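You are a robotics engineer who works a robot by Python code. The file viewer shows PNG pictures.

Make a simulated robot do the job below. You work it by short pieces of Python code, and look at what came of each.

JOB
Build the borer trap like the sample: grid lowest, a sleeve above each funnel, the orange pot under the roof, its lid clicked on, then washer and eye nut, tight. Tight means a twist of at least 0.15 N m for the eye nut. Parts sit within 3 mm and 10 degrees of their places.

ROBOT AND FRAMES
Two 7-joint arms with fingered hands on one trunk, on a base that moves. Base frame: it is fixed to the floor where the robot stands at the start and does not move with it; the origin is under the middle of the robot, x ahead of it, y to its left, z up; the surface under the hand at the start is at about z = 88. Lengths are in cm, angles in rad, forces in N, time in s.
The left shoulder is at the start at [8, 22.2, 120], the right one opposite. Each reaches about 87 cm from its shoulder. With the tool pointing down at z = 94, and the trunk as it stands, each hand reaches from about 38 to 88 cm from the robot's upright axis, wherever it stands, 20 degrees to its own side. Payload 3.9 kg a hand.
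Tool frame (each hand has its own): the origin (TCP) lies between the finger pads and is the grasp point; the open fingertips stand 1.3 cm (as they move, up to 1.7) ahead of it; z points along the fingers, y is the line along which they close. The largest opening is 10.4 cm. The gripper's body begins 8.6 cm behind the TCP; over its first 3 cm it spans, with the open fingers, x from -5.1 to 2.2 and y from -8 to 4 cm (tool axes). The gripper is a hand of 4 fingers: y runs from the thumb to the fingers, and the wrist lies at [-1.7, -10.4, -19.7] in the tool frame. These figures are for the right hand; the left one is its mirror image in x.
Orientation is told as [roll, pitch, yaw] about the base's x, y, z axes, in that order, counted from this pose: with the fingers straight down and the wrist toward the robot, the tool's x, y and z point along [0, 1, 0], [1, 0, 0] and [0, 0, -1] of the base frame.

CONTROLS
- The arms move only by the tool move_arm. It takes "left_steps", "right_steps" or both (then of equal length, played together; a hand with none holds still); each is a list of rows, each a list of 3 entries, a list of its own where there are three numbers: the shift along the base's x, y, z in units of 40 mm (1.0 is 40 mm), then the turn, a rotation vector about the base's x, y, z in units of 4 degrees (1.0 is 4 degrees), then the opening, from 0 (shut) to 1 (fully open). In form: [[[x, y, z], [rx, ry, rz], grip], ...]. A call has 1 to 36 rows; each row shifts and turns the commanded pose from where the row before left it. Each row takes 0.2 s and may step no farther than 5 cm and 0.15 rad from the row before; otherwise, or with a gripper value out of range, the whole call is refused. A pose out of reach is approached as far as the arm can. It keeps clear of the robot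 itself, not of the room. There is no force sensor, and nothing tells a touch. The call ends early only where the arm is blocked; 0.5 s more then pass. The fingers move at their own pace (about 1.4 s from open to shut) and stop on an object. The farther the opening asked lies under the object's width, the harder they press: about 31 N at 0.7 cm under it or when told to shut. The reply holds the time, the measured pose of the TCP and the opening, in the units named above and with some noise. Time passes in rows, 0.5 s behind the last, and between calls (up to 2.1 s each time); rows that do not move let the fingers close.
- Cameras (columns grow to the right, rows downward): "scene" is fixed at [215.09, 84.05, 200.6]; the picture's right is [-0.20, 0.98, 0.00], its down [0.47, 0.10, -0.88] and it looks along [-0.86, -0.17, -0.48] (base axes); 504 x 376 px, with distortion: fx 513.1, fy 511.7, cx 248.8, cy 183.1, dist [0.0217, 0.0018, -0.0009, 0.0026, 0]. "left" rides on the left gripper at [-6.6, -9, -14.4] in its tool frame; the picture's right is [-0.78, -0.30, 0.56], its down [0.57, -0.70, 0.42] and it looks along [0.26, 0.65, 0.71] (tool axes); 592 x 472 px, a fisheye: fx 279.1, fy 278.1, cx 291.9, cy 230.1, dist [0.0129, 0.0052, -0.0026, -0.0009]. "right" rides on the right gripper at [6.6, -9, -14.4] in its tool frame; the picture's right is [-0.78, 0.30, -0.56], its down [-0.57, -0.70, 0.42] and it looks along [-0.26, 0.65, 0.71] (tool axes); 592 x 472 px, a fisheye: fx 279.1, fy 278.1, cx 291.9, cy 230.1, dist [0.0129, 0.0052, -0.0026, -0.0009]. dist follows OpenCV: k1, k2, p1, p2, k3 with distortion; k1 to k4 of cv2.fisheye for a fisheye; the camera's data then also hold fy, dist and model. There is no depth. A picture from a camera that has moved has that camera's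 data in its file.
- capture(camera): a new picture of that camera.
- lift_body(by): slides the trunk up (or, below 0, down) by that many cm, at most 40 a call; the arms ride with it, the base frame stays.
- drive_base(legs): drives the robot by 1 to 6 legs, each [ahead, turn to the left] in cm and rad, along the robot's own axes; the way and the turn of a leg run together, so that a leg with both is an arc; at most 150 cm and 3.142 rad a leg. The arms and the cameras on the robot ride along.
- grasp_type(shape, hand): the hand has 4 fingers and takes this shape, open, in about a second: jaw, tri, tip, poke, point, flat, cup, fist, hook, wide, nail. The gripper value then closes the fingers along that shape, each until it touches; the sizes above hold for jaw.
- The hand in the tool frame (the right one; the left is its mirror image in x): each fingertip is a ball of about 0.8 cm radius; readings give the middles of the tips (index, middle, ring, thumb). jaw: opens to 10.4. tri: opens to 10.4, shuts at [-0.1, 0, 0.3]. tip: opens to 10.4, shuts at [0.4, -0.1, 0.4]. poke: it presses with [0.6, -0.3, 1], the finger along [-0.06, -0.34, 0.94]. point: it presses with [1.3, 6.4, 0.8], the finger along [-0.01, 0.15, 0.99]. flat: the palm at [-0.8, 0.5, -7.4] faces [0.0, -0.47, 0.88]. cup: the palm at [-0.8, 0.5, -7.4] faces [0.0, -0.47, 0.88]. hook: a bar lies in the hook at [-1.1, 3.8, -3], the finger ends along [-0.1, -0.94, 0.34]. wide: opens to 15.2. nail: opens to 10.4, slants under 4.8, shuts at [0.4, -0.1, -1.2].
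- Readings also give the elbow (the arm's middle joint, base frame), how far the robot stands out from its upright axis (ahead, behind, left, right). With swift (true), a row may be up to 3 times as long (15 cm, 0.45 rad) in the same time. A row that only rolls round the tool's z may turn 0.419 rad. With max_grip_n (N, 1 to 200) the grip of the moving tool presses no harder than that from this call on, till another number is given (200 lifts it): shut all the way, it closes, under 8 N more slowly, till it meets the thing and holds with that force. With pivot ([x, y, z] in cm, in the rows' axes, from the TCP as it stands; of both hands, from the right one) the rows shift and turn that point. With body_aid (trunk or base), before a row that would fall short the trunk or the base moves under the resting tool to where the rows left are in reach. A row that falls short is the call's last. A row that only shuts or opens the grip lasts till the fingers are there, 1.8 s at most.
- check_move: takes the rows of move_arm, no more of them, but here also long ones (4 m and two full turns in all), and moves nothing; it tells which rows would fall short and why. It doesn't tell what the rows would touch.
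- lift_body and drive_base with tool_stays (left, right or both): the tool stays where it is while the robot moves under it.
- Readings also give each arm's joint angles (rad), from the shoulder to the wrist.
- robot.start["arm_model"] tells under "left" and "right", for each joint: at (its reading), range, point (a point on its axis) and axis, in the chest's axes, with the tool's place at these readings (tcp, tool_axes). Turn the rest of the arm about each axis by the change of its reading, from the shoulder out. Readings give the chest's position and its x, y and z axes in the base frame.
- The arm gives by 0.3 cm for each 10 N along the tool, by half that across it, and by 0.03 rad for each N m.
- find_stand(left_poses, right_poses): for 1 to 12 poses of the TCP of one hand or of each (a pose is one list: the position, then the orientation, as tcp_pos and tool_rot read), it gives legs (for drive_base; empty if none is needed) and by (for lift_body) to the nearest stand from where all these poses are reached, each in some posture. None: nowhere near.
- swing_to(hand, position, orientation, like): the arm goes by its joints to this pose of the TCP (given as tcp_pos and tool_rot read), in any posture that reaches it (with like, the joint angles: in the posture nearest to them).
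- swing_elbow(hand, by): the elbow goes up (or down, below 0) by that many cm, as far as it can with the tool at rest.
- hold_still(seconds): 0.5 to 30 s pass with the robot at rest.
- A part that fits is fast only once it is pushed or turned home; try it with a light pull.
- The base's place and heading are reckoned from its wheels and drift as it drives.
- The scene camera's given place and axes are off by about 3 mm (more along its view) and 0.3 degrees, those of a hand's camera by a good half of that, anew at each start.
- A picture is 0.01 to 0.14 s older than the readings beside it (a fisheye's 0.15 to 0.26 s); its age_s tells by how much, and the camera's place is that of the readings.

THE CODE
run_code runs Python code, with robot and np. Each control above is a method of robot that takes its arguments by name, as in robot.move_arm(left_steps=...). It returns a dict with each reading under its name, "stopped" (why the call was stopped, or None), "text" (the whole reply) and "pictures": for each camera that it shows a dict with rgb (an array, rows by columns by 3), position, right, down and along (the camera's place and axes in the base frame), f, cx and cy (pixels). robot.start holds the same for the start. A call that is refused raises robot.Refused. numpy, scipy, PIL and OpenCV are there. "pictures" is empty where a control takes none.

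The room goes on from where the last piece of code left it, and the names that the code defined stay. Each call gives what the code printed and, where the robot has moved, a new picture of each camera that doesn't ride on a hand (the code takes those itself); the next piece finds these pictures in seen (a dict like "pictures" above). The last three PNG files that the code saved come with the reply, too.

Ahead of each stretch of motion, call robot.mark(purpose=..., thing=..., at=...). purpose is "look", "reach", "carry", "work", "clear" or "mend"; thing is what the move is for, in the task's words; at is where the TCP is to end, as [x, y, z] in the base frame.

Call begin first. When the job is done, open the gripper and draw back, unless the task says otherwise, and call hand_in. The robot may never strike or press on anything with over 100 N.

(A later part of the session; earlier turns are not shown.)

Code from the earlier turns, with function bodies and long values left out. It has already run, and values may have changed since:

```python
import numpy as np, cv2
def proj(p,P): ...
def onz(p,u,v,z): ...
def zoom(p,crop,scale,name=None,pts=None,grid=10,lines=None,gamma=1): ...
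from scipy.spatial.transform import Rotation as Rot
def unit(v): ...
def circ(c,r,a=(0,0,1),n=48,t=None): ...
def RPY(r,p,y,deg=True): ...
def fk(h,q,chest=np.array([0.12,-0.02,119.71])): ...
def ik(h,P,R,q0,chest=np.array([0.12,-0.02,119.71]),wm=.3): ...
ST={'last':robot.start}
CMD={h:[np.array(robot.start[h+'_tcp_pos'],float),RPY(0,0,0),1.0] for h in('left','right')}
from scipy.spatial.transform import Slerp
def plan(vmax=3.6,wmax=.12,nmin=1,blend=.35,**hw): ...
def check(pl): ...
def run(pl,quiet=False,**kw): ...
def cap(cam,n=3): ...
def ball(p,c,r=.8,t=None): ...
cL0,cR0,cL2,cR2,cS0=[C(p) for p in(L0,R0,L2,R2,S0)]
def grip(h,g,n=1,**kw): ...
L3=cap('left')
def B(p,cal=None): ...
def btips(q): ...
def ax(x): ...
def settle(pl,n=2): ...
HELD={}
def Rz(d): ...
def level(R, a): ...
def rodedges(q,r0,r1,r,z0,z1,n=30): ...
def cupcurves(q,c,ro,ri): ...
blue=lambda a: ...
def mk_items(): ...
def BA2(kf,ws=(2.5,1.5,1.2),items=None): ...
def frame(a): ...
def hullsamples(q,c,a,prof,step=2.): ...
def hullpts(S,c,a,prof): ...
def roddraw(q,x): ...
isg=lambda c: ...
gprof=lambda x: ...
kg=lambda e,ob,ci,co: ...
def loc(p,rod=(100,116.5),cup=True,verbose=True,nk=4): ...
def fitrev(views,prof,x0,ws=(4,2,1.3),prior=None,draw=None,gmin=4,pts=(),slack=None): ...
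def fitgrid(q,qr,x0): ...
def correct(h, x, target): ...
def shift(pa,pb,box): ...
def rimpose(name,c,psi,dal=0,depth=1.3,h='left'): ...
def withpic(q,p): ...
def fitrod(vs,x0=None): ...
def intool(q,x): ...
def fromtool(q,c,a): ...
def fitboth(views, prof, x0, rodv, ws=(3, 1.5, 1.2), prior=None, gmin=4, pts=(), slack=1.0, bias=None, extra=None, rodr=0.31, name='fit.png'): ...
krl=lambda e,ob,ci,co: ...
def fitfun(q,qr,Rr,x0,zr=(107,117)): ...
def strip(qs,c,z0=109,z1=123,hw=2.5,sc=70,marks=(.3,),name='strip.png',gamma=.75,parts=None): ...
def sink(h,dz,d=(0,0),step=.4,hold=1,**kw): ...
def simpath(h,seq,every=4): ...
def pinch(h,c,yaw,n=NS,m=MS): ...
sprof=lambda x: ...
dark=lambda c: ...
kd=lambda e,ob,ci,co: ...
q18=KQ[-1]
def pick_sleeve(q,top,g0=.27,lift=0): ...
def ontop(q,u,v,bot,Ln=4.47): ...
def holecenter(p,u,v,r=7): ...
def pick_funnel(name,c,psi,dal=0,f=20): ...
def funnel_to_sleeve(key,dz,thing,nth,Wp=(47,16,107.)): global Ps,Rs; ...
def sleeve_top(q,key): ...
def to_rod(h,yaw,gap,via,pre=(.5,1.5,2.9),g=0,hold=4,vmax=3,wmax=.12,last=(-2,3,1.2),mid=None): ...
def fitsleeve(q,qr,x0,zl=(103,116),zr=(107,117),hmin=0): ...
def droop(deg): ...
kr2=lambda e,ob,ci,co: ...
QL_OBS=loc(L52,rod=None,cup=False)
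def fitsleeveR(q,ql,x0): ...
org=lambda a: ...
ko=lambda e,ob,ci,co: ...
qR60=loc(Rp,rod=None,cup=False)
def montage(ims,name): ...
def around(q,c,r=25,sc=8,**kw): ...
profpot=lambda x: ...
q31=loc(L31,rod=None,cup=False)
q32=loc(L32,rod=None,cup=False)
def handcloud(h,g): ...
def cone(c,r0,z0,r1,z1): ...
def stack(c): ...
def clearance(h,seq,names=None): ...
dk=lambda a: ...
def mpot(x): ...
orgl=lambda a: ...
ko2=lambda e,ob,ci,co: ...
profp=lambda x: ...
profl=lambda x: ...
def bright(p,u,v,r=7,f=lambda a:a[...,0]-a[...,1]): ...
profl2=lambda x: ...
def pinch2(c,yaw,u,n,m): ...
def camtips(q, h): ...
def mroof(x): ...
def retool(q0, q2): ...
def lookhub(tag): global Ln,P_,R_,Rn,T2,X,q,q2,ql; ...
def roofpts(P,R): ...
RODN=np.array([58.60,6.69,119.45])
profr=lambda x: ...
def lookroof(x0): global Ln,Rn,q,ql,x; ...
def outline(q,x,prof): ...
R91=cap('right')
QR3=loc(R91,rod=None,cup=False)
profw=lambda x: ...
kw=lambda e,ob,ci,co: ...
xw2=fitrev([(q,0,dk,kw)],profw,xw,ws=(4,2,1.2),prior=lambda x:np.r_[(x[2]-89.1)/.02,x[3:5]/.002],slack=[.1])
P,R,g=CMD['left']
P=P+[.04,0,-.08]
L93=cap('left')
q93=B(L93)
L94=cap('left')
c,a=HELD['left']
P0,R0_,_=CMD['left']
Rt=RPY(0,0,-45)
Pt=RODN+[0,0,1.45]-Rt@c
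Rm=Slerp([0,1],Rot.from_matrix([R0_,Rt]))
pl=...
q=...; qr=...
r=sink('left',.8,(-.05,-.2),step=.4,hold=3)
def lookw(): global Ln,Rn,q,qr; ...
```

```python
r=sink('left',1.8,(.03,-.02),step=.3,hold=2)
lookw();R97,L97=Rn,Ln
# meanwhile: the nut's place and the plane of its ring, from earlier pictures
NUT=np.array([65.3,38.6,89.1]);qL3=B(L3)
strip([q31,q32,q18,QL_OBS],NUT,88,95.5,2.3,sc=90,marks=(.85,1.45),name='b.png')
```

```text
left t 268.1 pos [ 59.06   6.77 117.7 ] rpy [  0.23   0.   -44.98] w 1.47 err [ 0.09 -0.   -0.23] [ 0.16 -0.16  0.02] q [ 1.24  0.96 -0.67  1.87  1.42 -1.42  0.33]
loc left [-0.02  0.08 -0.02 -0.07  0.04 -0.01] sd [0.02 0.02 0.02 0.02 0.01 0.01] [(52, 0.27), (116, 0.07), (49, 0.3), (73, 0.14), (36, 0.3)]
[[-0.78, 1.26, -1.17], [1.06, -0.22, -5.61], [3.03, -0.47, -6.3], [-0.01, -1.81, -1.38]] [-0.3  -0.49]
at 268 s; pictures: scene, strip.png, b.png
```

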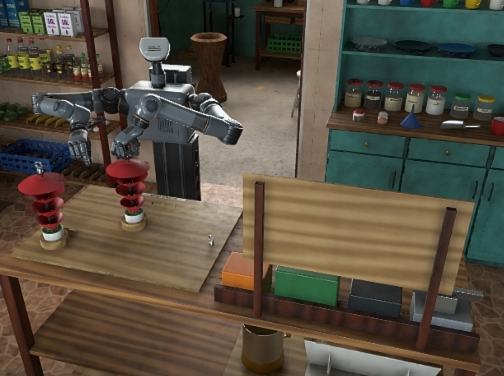

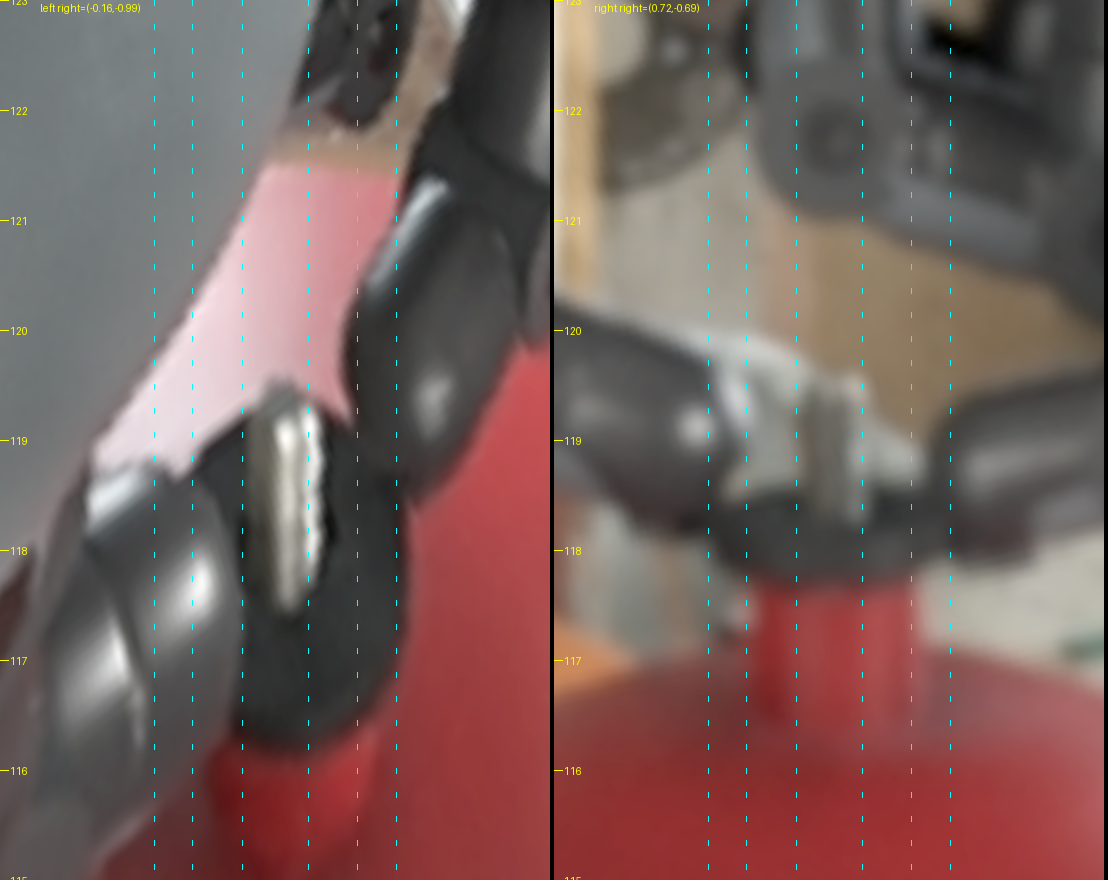

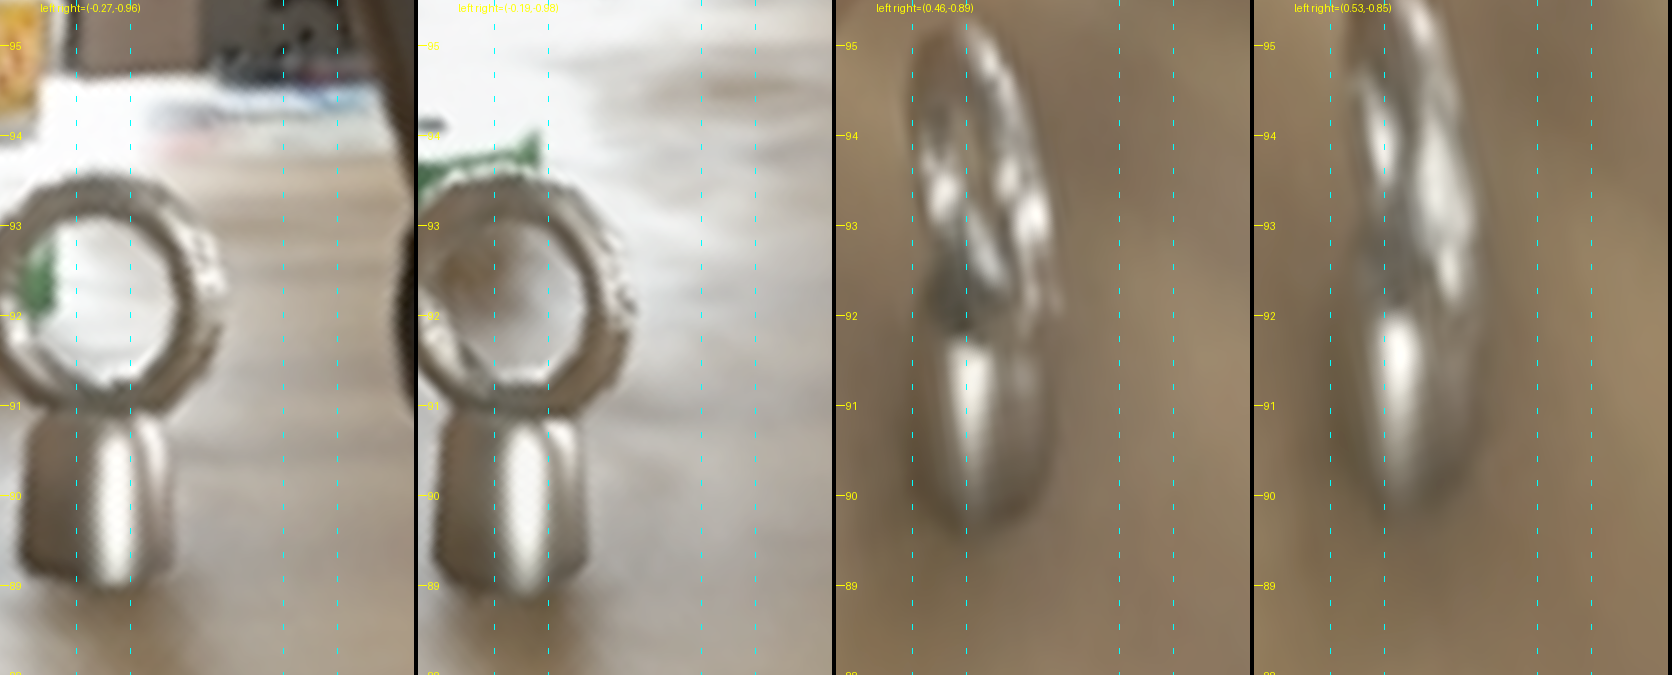

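```python
P,R,g=CMD['left']
robot.mark(purpose='clear',thing='washer',at=[float(v) for v in P+[0,2,4.5]])
r=run({'left':[(P,R,.33),(P,R,.36),(P+[0,0,.5],R,.36),(P+[0,.2,1.8],R,.36),(P+[0,1,3.4],R,.36),(P+[.3,2.5,4.5],R,.36)]})
R98=cap('right');strip([withpic(QR3,R98)],RODN,115,123,2.5,sc=110,marks=(.3,.75,1.1))
NUT=np.array([65.91,39.69,89.1])
strip([q31,q32,q18,QL_OBS,cL2,qR60],NUT,88,95.5,1.8,sc=80,marks=(.88,1.45),name='b.png')
qn=np.array(r['left_joint angles'])
for yaw in(-15,-33,-45):print(yaw,ik('left',NUT+[0,0,1.5],RPY(0,0,yaw),qn,wm=.1))
qrn=np.array(r['right_joint angles'])
for yaw in(-40,-20,0,15):
    Rc=Rz(yaw)@RPY(55,0,0);Pc=np.r_[RODN[:2],93.7]+Rz(yaw)@np.array([0,-1.5,0])-Rc@np.array([0,0,.3])
    qq,e,mg=ik('right',Pc,Rc,qrn,wm=.15);pts=fk('right',qq)[2];print(yaw,Pc,qq,round(e,2),round(mg,2),pts[3].round(0),pts[5].round(0))
```

```text
left t 270.7 pos [ 58.97   9.18 122.16] rpy [  0.23   0.   -44.98] w 3.64 err [-0.3  -0.09 -0.27] [ 0.16 -0.16  0.02] q [ 1.3   0.98 -0.61  1.81  1.5  -1.5   0.28]
-15 (array([ 0.62,  1.22, -0.68,  1.53,  1.26, -0.85,  0.12]), np.float64(0.00013304003275613763), np.float64(0.9797759872506893))
-33 (array([ 0.66,  1.14, -0.58,  1.38,  1.52, -0.98, -0.42]), np.float64(0.00015474969171237434), np.float64(1.02302931598138))
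-45 (array([ 0.71,  1.06, -0.52,  1.24,  1.61, -1.13, -0.73]), np.float64(0.00021237862500821827), np.float64(0.8728197311892834))
-40 [57.48  5.35 93.87] [ 1.42  0.71 -1.58  1.93 -2.86  1.27 -0.19] 0.0 0.0 [ 37. -32. 120.] [ 39.  -1. 104.]
-20 [58.    5.05 93.87] [ 0.51  0.63 -0.66  1.9  -2.82  0.84 -1.4 ] 0.0 0.04 [ 24. -36. 100.] [ 42.  -7. 104.]
0 [58.6   4.94 93.87] [ 0.71  0.8  -0.86  1.64 -2.05  0.45 -2.02] 0.0 0.82 [ 27. -39. 106.] [ 48. -12. 104.]
15 [59.05  5.   93.87] [ 0.62  0.61 -0.69  1.41 -1.54  0.66 -2.83] 0.0 0.17 [ 27. -35. 102.] [ 53. -14. 104.]
at 271 s; pictures: scene, strip.png, b.png
```

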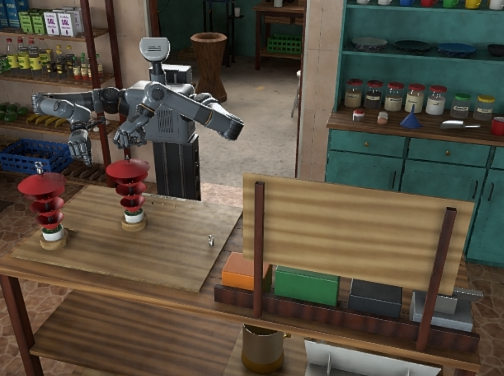

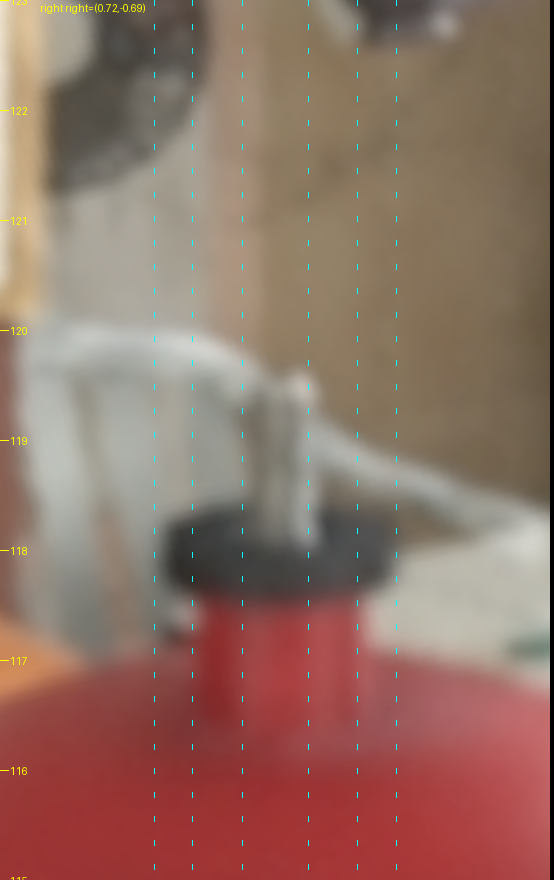

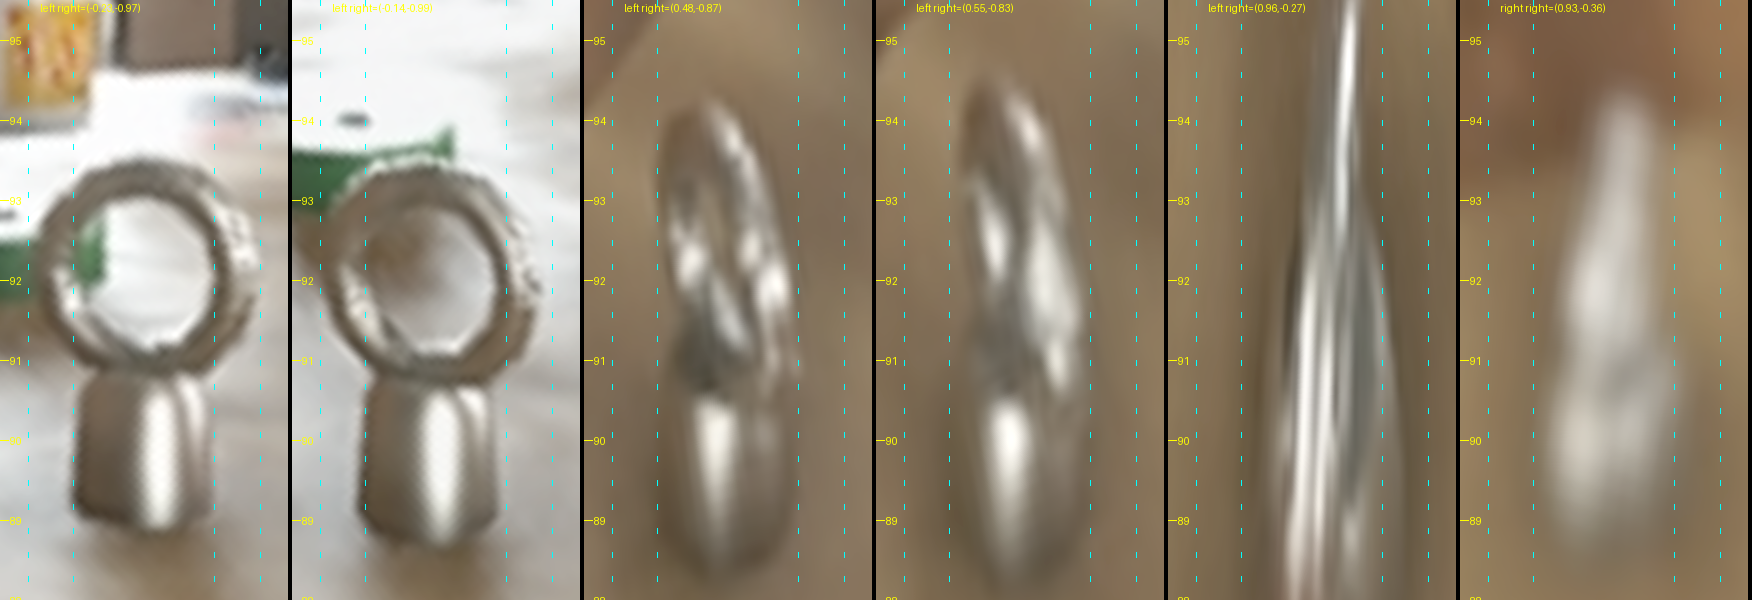

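```python
NUT=np.array([66.08,39.74,89.1]);Rn_=RPY(0,0,-35);MN=np.array([.1,.12,.33]);Pn=NUT+[0,0,1.05]-Rn_@MN;print(Pn)
robot.mark(purpose='reach',thing='eye nut',at=[float(v) for v in Pn])
r=robot.grasp_type(shape='tri',hand='left');CMD['left'][2]=1;ST['last']=r
pl=settle(plan(vmax=3.4,blend=.5,left=[([62,24,120],RPY(0,0,-41),.6),(Pn+[-.5,-1.5,12],Rn_,.34),(Pn+[0,0,6],Rn_,.32),(Pn+[0,0,2.2],Rn_,.32)]),3)
clearance('left',pl['left'],['stack','roof','rod']);simpath('left',pl['left']);r=check(pl)
if 'every row' in r['text']:
    r=run(pl)
    L99=cap('left');q=B(L99);T=btips(q);print(r['left_fingertips'],T[[0,1,3]])
    def nutlines(c,az,a=(0,0,1)):
        a=unit(np.array(a,float));n=np.array([np.cos(np.radians(az)),np.sin(np.radians(az)),0]);n=unit(n-a*(n@a));c=np.array(c,float)
        return [circ(c,.88,a),circ(c+a*1.7,.8,a),circ(c+a*3.03,1.2,n)]
    zoom(q,(240,210,360,350),7,'a.png',lines=nutlines(NUT,-33)+[ball(q,t) for t in T[[0,1,3]]],gamma=.7)
    strip([q],NUT,86,96,2.3,sc=90,marks=(.88,1.45))
```

```text
[65.92 39.73 90.48]
left 20 {'stack': (np.float64(8.9), 3), 'rod': (np.float64(4.2), 1), 'roof': (np.float64(4.5), 1)}
0 [ 1.3   0.99 -0.6   1.79  1.52 -1.51  0.26] 0.0 0.5 elb [ 32.  39. 123.] wr [ 53.  19. 142.]
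4 [ 1.14  1.16 -0.5   1.72  1.59 -1.48  0.05] 0.0 0.53 elb [ 28.  44. 122.] wr [ 55.  30. 140.]
8 [ 0.92  1.25 -0.47  1.65  1.59 -1.34 -0.13] 0.0 0.67 elb [ 25.  46. 119.] wr [ 56.  38. 132.]
12 [ 0.76  1.23 -0.48  1.49  1.57 -1.18 -0.33] 0.0 0.83 elb [ 23.  47. 116.] wr [ 58.  45. 122.]
16 [ 0.67  1.14 -0.53  1.38  1.53 -1.05 -0.45] 0.0 0.96 elb [ 23.  46. 112.] wr [ 58.  47. 112.]
19 [ 0.67  1.14 -0.53  1.38  1.53 -1.05 -0.45] 0.0 0.96 elb [ 23.  46. 112.] wr [ 58.  47. 112.]
rows 20 every row is in reach
left fingertips at the last pose, as now bent (base frame): [[70.0, 35.3, 92.2], [71.3, 37.2, 92.0], [67.0, 42.6, 97.8], [60.9, 43.2, 92.3]]
left t 276.0 pos [65.81 39.63 92.43] rpy [ -0.11   0.29 -35.07] w 3.34 err [-0.11 -0.1  -0.25] [ 0.07  0.3  -0.06] q [ 0.67  1.14 -0.54  1.38  1.54 -1.04 -0.45]
[[-0.94, 2.43, 0.42], [1.16, 2.42, 0.39], [2.98, -0.74, -5.39], [0.0, -2.54, 0.23]] [[67.15 37.52 91.96]
 [68.35 39.25 91.99]
 [63.62 41.14 92.17]]
at 276 s; pictures: scene, a.png, strip.png
```

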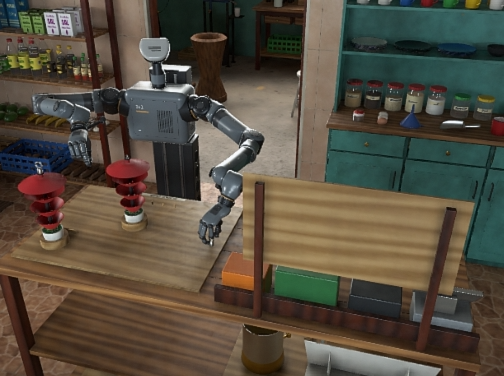

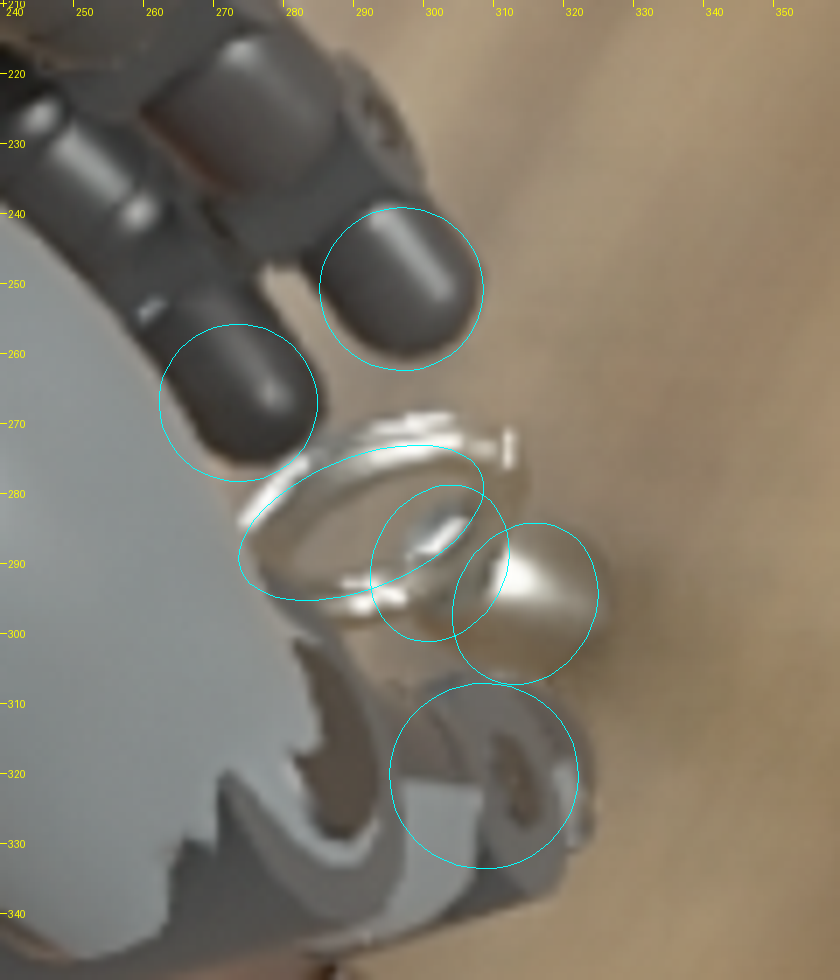

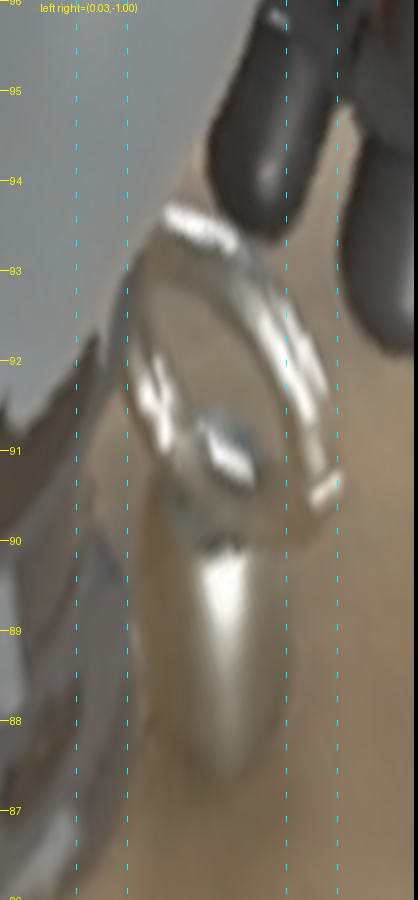

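```python
u0=proj(q,NUT+[0,0,3.03]);print(u0,onz(q,u0[0]+1.4,u0[1]-2,92.13))
NUTb=np.array([66.12,39.61,89.1])
dv=NUTb+[0,0,1.05]-(q['P']+q['R']@MN);print(dv)
P0,R,g=CMD['left']
r=run({'left':[(P0+np.r_[dv[:2]*min(1,s*1.8)*.75,dv[2]*s],R,.29) for s in(.25,.6,.87,1,1,1)]})
L100=cap('left');q=B(L100);T=btips(q);print(r['left_fingertips'],T[[0,1,3]],q['P']+q['R']@MN)
montage([zoom(q,(250,220,340,340),8,lines=nutlines(NUTb,-33)+[ball(q,t) for t in T[[0,1,3]]],gamma=.7),zoom(q,(250,220,340,340),8,gamma=.7)],'a.png')
strip([q],NUTb,86,96,2.3,sc=90,marks=(.88,1.45))
```

```text
[291.34 284.69] [66.05 39.58 92.13]
[ 0.27 -0.09 -1.91]
left t 277.3 pos [66.03 39.52 90.53] rpy [ -0.11   0.29 -35.07] w 3.02 err [-0.09 -0.14 -0.24] [ 0.07  0.3  -0.06] q [ 0.68  1.13 -0.59  1.34  1.55 -1.01 -0.47]
[[-0.9, 2.31, 0.42], [1.15, 2.33, 0.35], [2.98, -0.74, -5.39], [0.03, -2.26, 0.27]] [[67.37 37.53 90.08]
 [68.57 39.2  90.15]
 [64.17 40.92 90.25]] [66.15 39.61 90.18]
at 277 s; pictures: scene, a.png, strip.png
```

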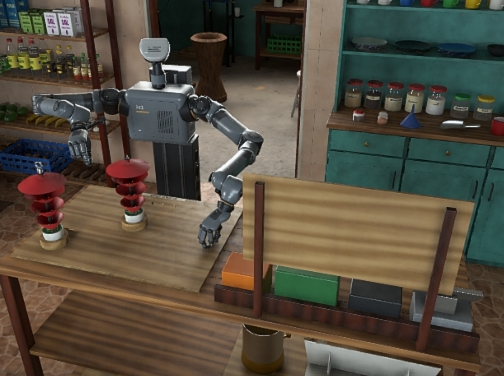

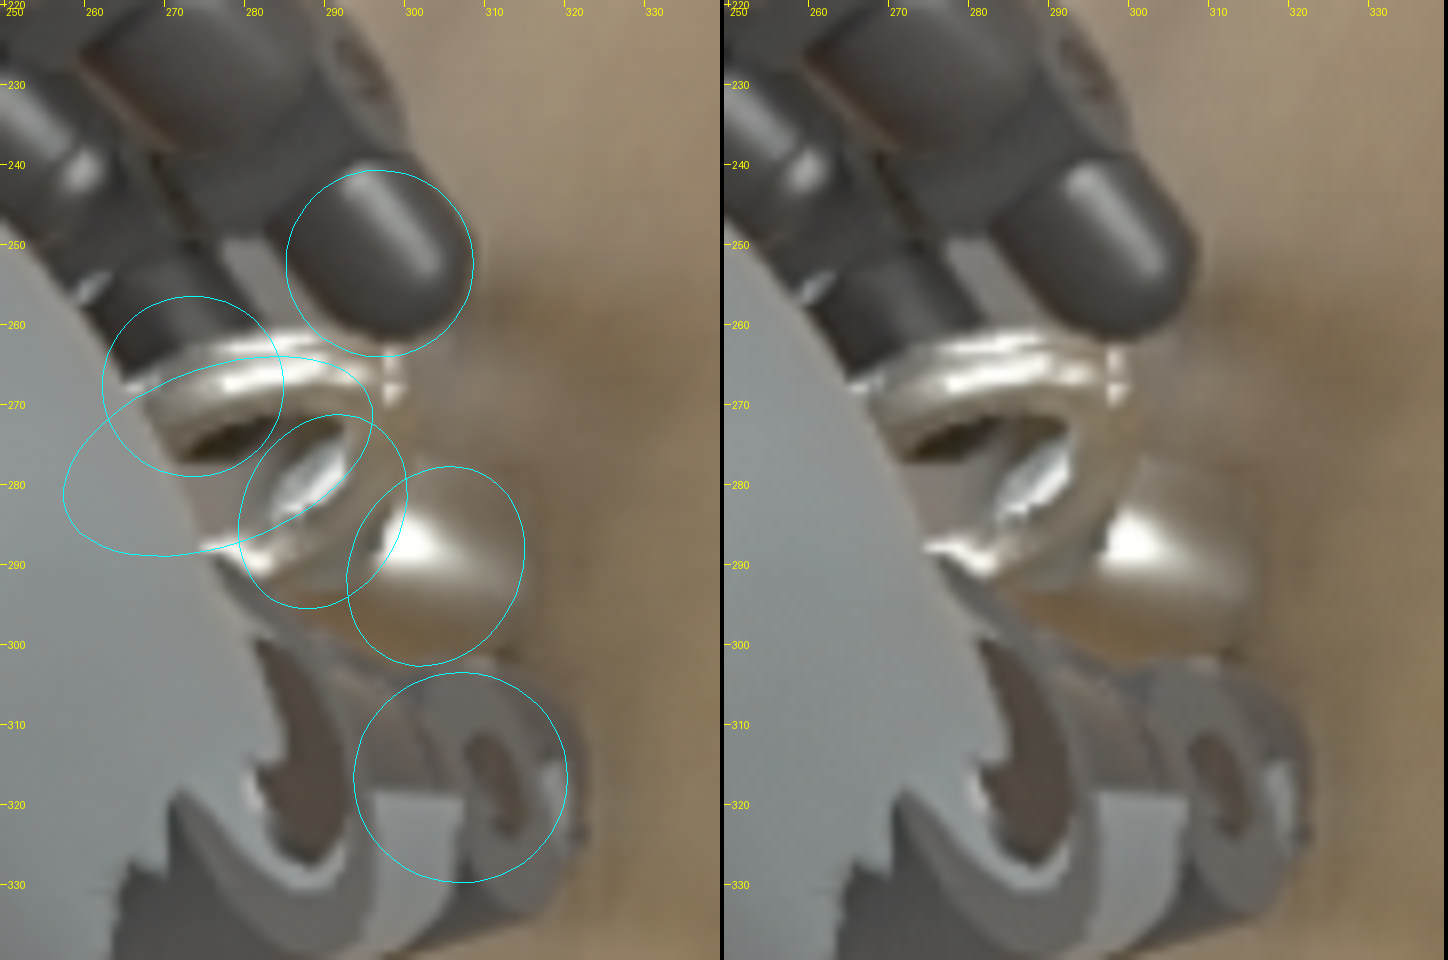

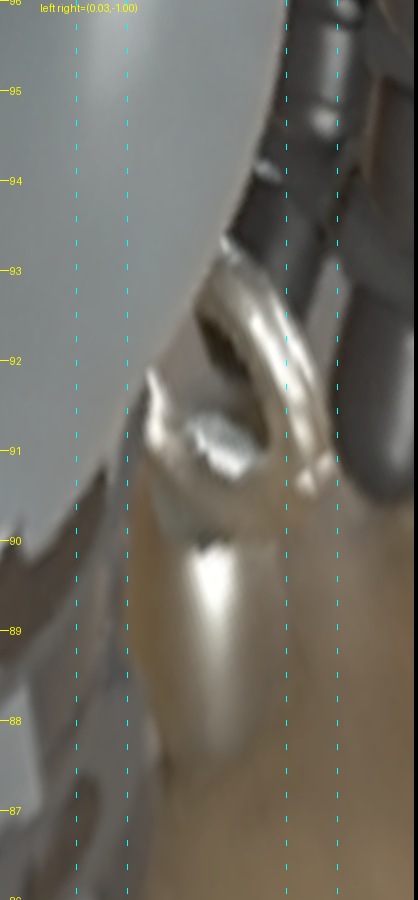

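```python
r=grip('left',0,5,max_grip_n=7)
L101=cap('left');q=B(L101);T=btips(q);print(r['left_fingertips'],T[[0,1,3]])
montage([zoom(q,(250,220,340,340),8,lines=nutlines(NUTb,-33)+[ball(q,t) for t in T[[0,1,3]]],gamma=.7),zoom(q,(250,220,340,340),8,gamma=.7)],'a.png')
S101=cap('scene');zoom(S101,(185,215,235,260),16,'b.png',gamma=.8)
```

```text
left t 279.6 pos [66.03 39.52 90.55] rpy [ -0.11   0.29 -35.07] w 0.75 err [-0.09 -0.14 -0.22] [ 0.07  0.3  -0.06] q [ 0.68  1.13 -0.58  1.34  1.55 -1.01 -0.47]
[[-0.81, 0.96, 0.4], [1.05, 0.96, 0.43], [3.02, -0.62, -6.22], [-0.05, -1.52, 0.21]] [[66.32 38.37 90.13]
 [67.39 39.9  90.1 ]
 [64.73 40.42 90.33]]
at 280 s; pictures: scene, a.png, b.png
```

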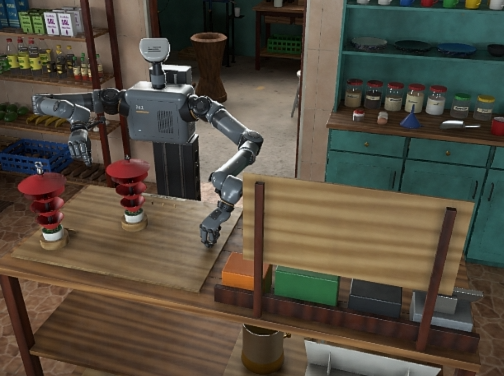

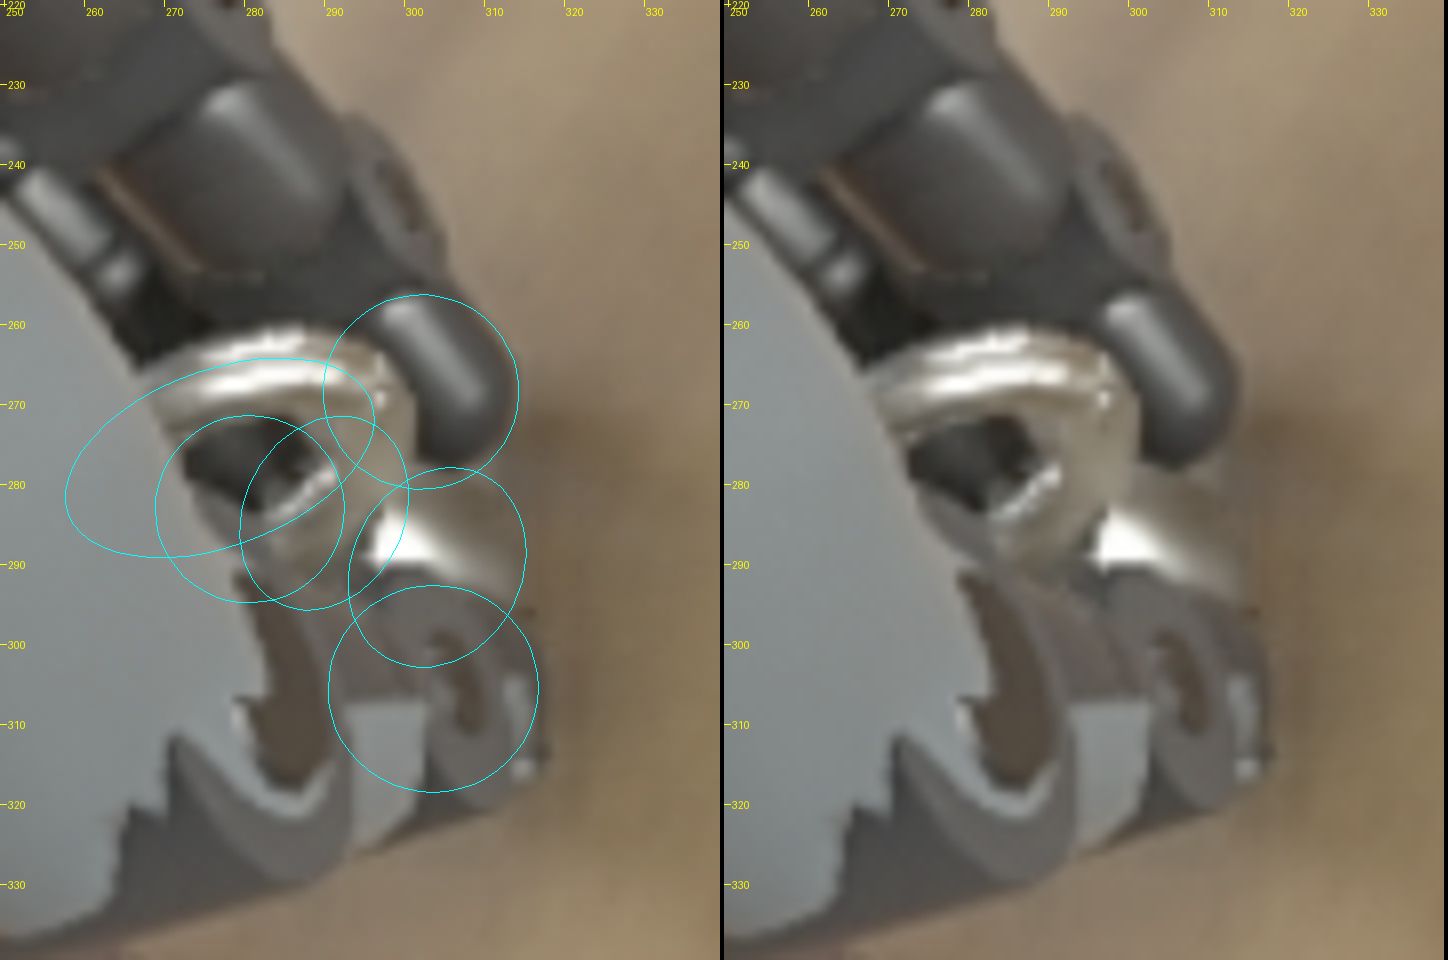

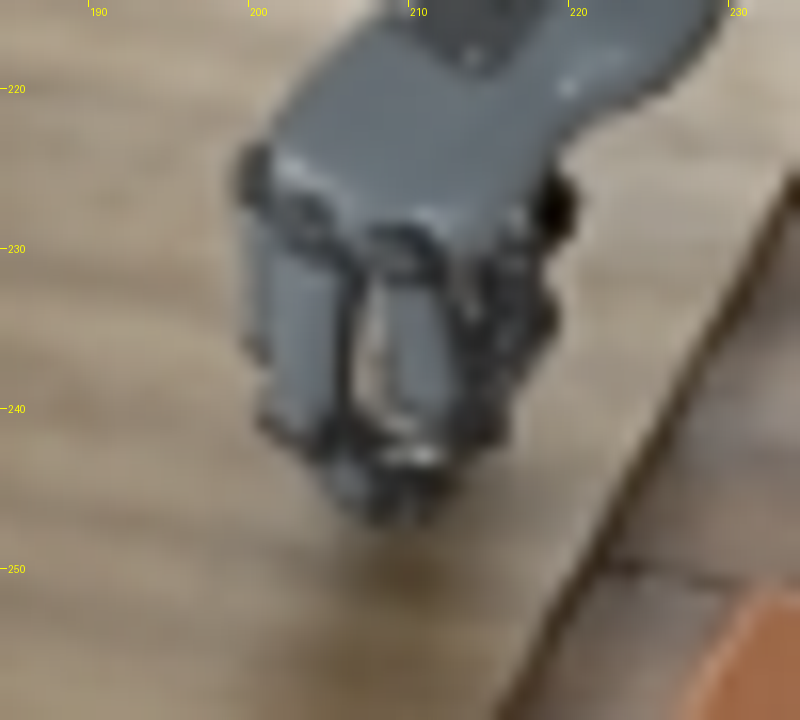

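```python
HELD['left']=intool(q,np.array([66.1,39.66,89.1,0,0]));print(HELD['left'])
c,a=HELD['left'];P0,R0_,_=CMD['left']
Rt=RPY(0,0,-43);Pt=RODN+[0,0,1.5]-Rt@c;print(Pt)
Rm=Slerp([0,1],Rot.from_matrix([R0_,Rt]))
seq=[(P0+[0,0,z],R0_,0) for z in(.5,1.5,2.9)];sv=list(CMD['left']);CMD['left']=list(seq[-1])
pl=settle(plan(vmax=3.2,blend=.5,left=[([64.5,34,107],Rm(.3).as_matrix(),0),([61,20,121],Rm(.8).as_matrix(),0),(Pt+[.3,3,1.0],Rt,0),(Pt,Rt,0)]),4);CMD['left']=sv
pl['left']=seq+pl['left']
clearance('left',[(P,R,.1) for P,R,g in pl['left']],['stack','roof','rod'])
r=check(pl)
if 'every row' in r['text']:
    robot.mark(purpose='carry',thing='eye nut',at=[float(v) for v in Pt-[0,0,2]])
    r=run(pl)
    R102=cap('right');L102=cap('left');q=loc(L102,rod=None,cup=False);qr=withpic(QR3,R102);x0=fromtool(B(L102),*HELD['left']);print(x0,r['left_fingertips'],shift(R91,R102,(150,380,330,450)))
    strip([q,qr],RODN,115,127,2.5,sc=90,marks=(.3,.88,1.1))
    zoom(q,(250,220,360,340),8,'a.png',gamma=.7)
```

```text
(array([0.12, 0.05, 1.44]), array([-0., -0., -1.]))
[ 58.48   6.64 122.39]
left 25 {'stack': (np.float64(9.3), 14), 'rod': (np.float64(2.1), 20), 'roof': (np.float64(3.4), 20)}
rows 25 every row is in reach
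left fingertips at the last pose, as now bent (base frame): [[58.6, 5.4, 121.7], [59.9, 6.7, 121.7], [60.1, 9.2, 128.3], [57.3, 7.7, 121.8]]
left t 284.8 pos [ 58.51   6.62 121.92] rpy [ -0.11   0.17 -42.86] w 0.63 err [ 0.03 -0.02 -0.47] [0.03 0.2  0.14] q [ 1.35  0.95 -0.66  1.82  1.48 -1.5   0.38]
loc left [ 0.01 -0.02 -0.   -0.02 -0.    0.04] sd [0.02 0.02 0.02 0.01 0.01 0.01] [(49, 0.23), (155, 0.09), (72, 0.29), (87, 0.13), (23, 0.27)]
[ 58.54   6.74 120.51  -0.     0.  ] [[-0.87, 0.91, 0.58], [1.05, 0.96, 0.43], [3.04, -0.47, -6.43], [-0.05, -1.52, 0.21]] [-0.31 -0.48]
at 285 s; pictures: scene, strip.png, a.png
```

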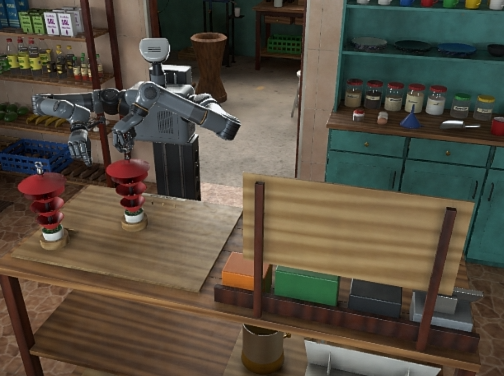

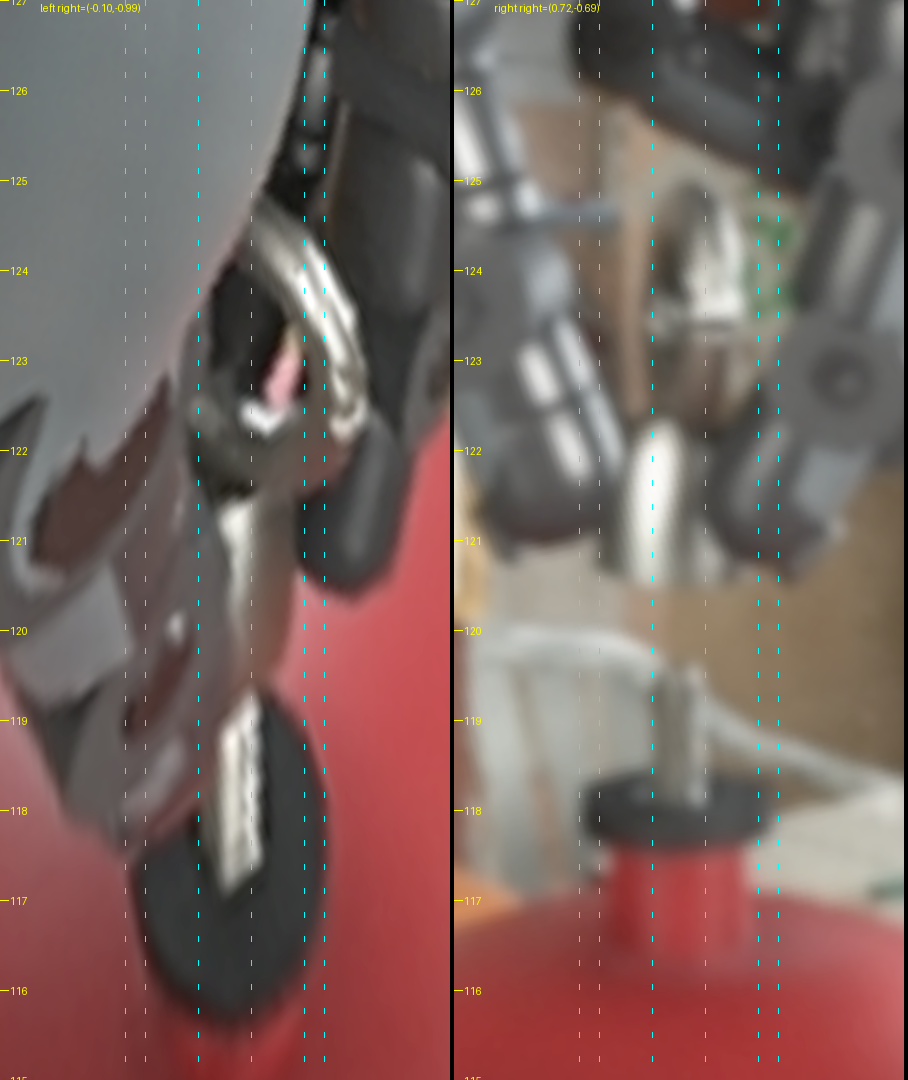

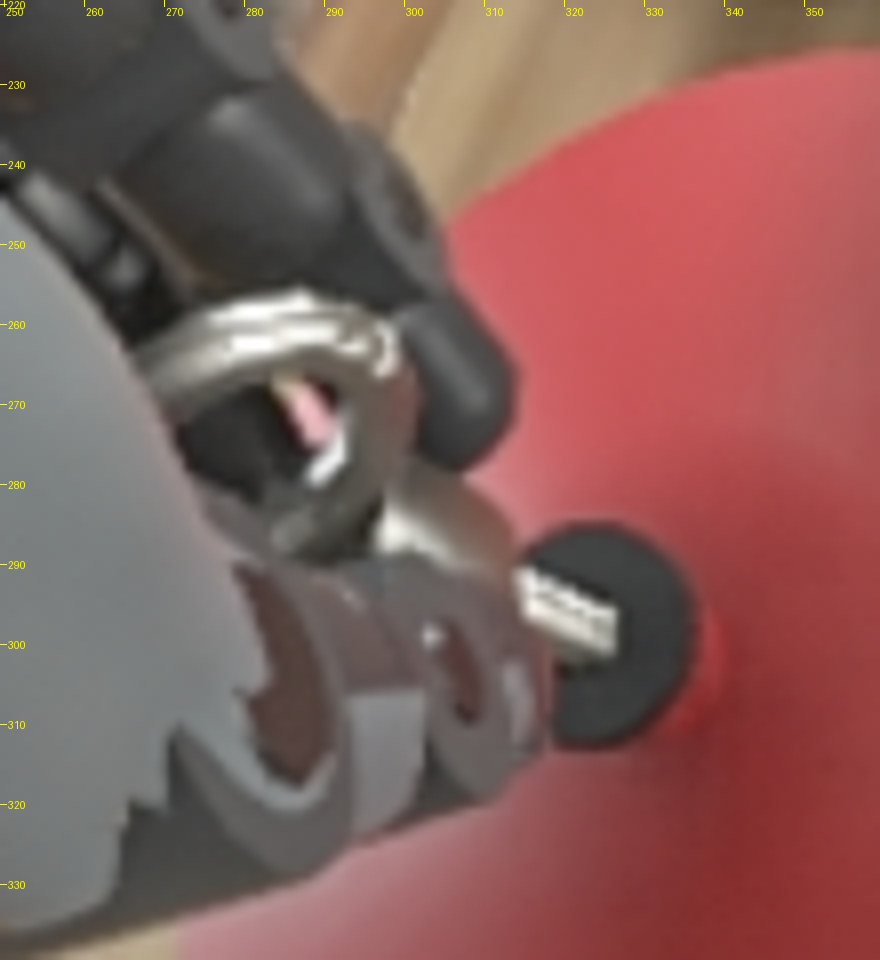

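```python
def nutsil(q,x,az):
    c=np.array(x[:3]);a=ax(x);n=np.array([np.cos(np.radians(az)),np.sin(np.radians(az)),0]);n=unit(n-a*(n@a))
    cl=circ(c+a*3.0,1.17,n,n=72);t=np.gradient(cl,axis=0);v=cl-q['position'];s=np.cross(t,v);s/=np.linalg.norm(s,axis=1)[:,None]
    pf=[(.87,0),(.78,1.68)];h=hullpts(hullsamples(q,c,a,pf),c,a,pf)
    return [cl+.25*s,cl-.25*s,np.r_[h,h[:1]]]
def shownut(qs,x,az,name='a.png',r=42,sc=11):
    montage([around(k,np.array(x[:3])+[0,0,1.6],r,sc,lines=nutsil(k,x,az)+[np.array([RODN-[0,0,1.5],RODN])],gamma=.8) for k in qs],name)
shownut([B(L100),q31],[66.1,39.63,89.1,0,0],-33,'b.png')
QR3=loc(R102,rod=None,cup=False);qr=QR3
shownut([q,qr],[58.55,6.72,120.55,.05,-.055],-41)
```

```text
loc right [-0.02 -0.02 -0.01  0.11  0.03 -0.01] sd [0.04 0.07 0.07 0.03 0.02 0.02] [(40, 0.14), (15, 0.29), (26, 0.37), (35, 0.15)]
at 285 s; pictures: b.png, a.png
```

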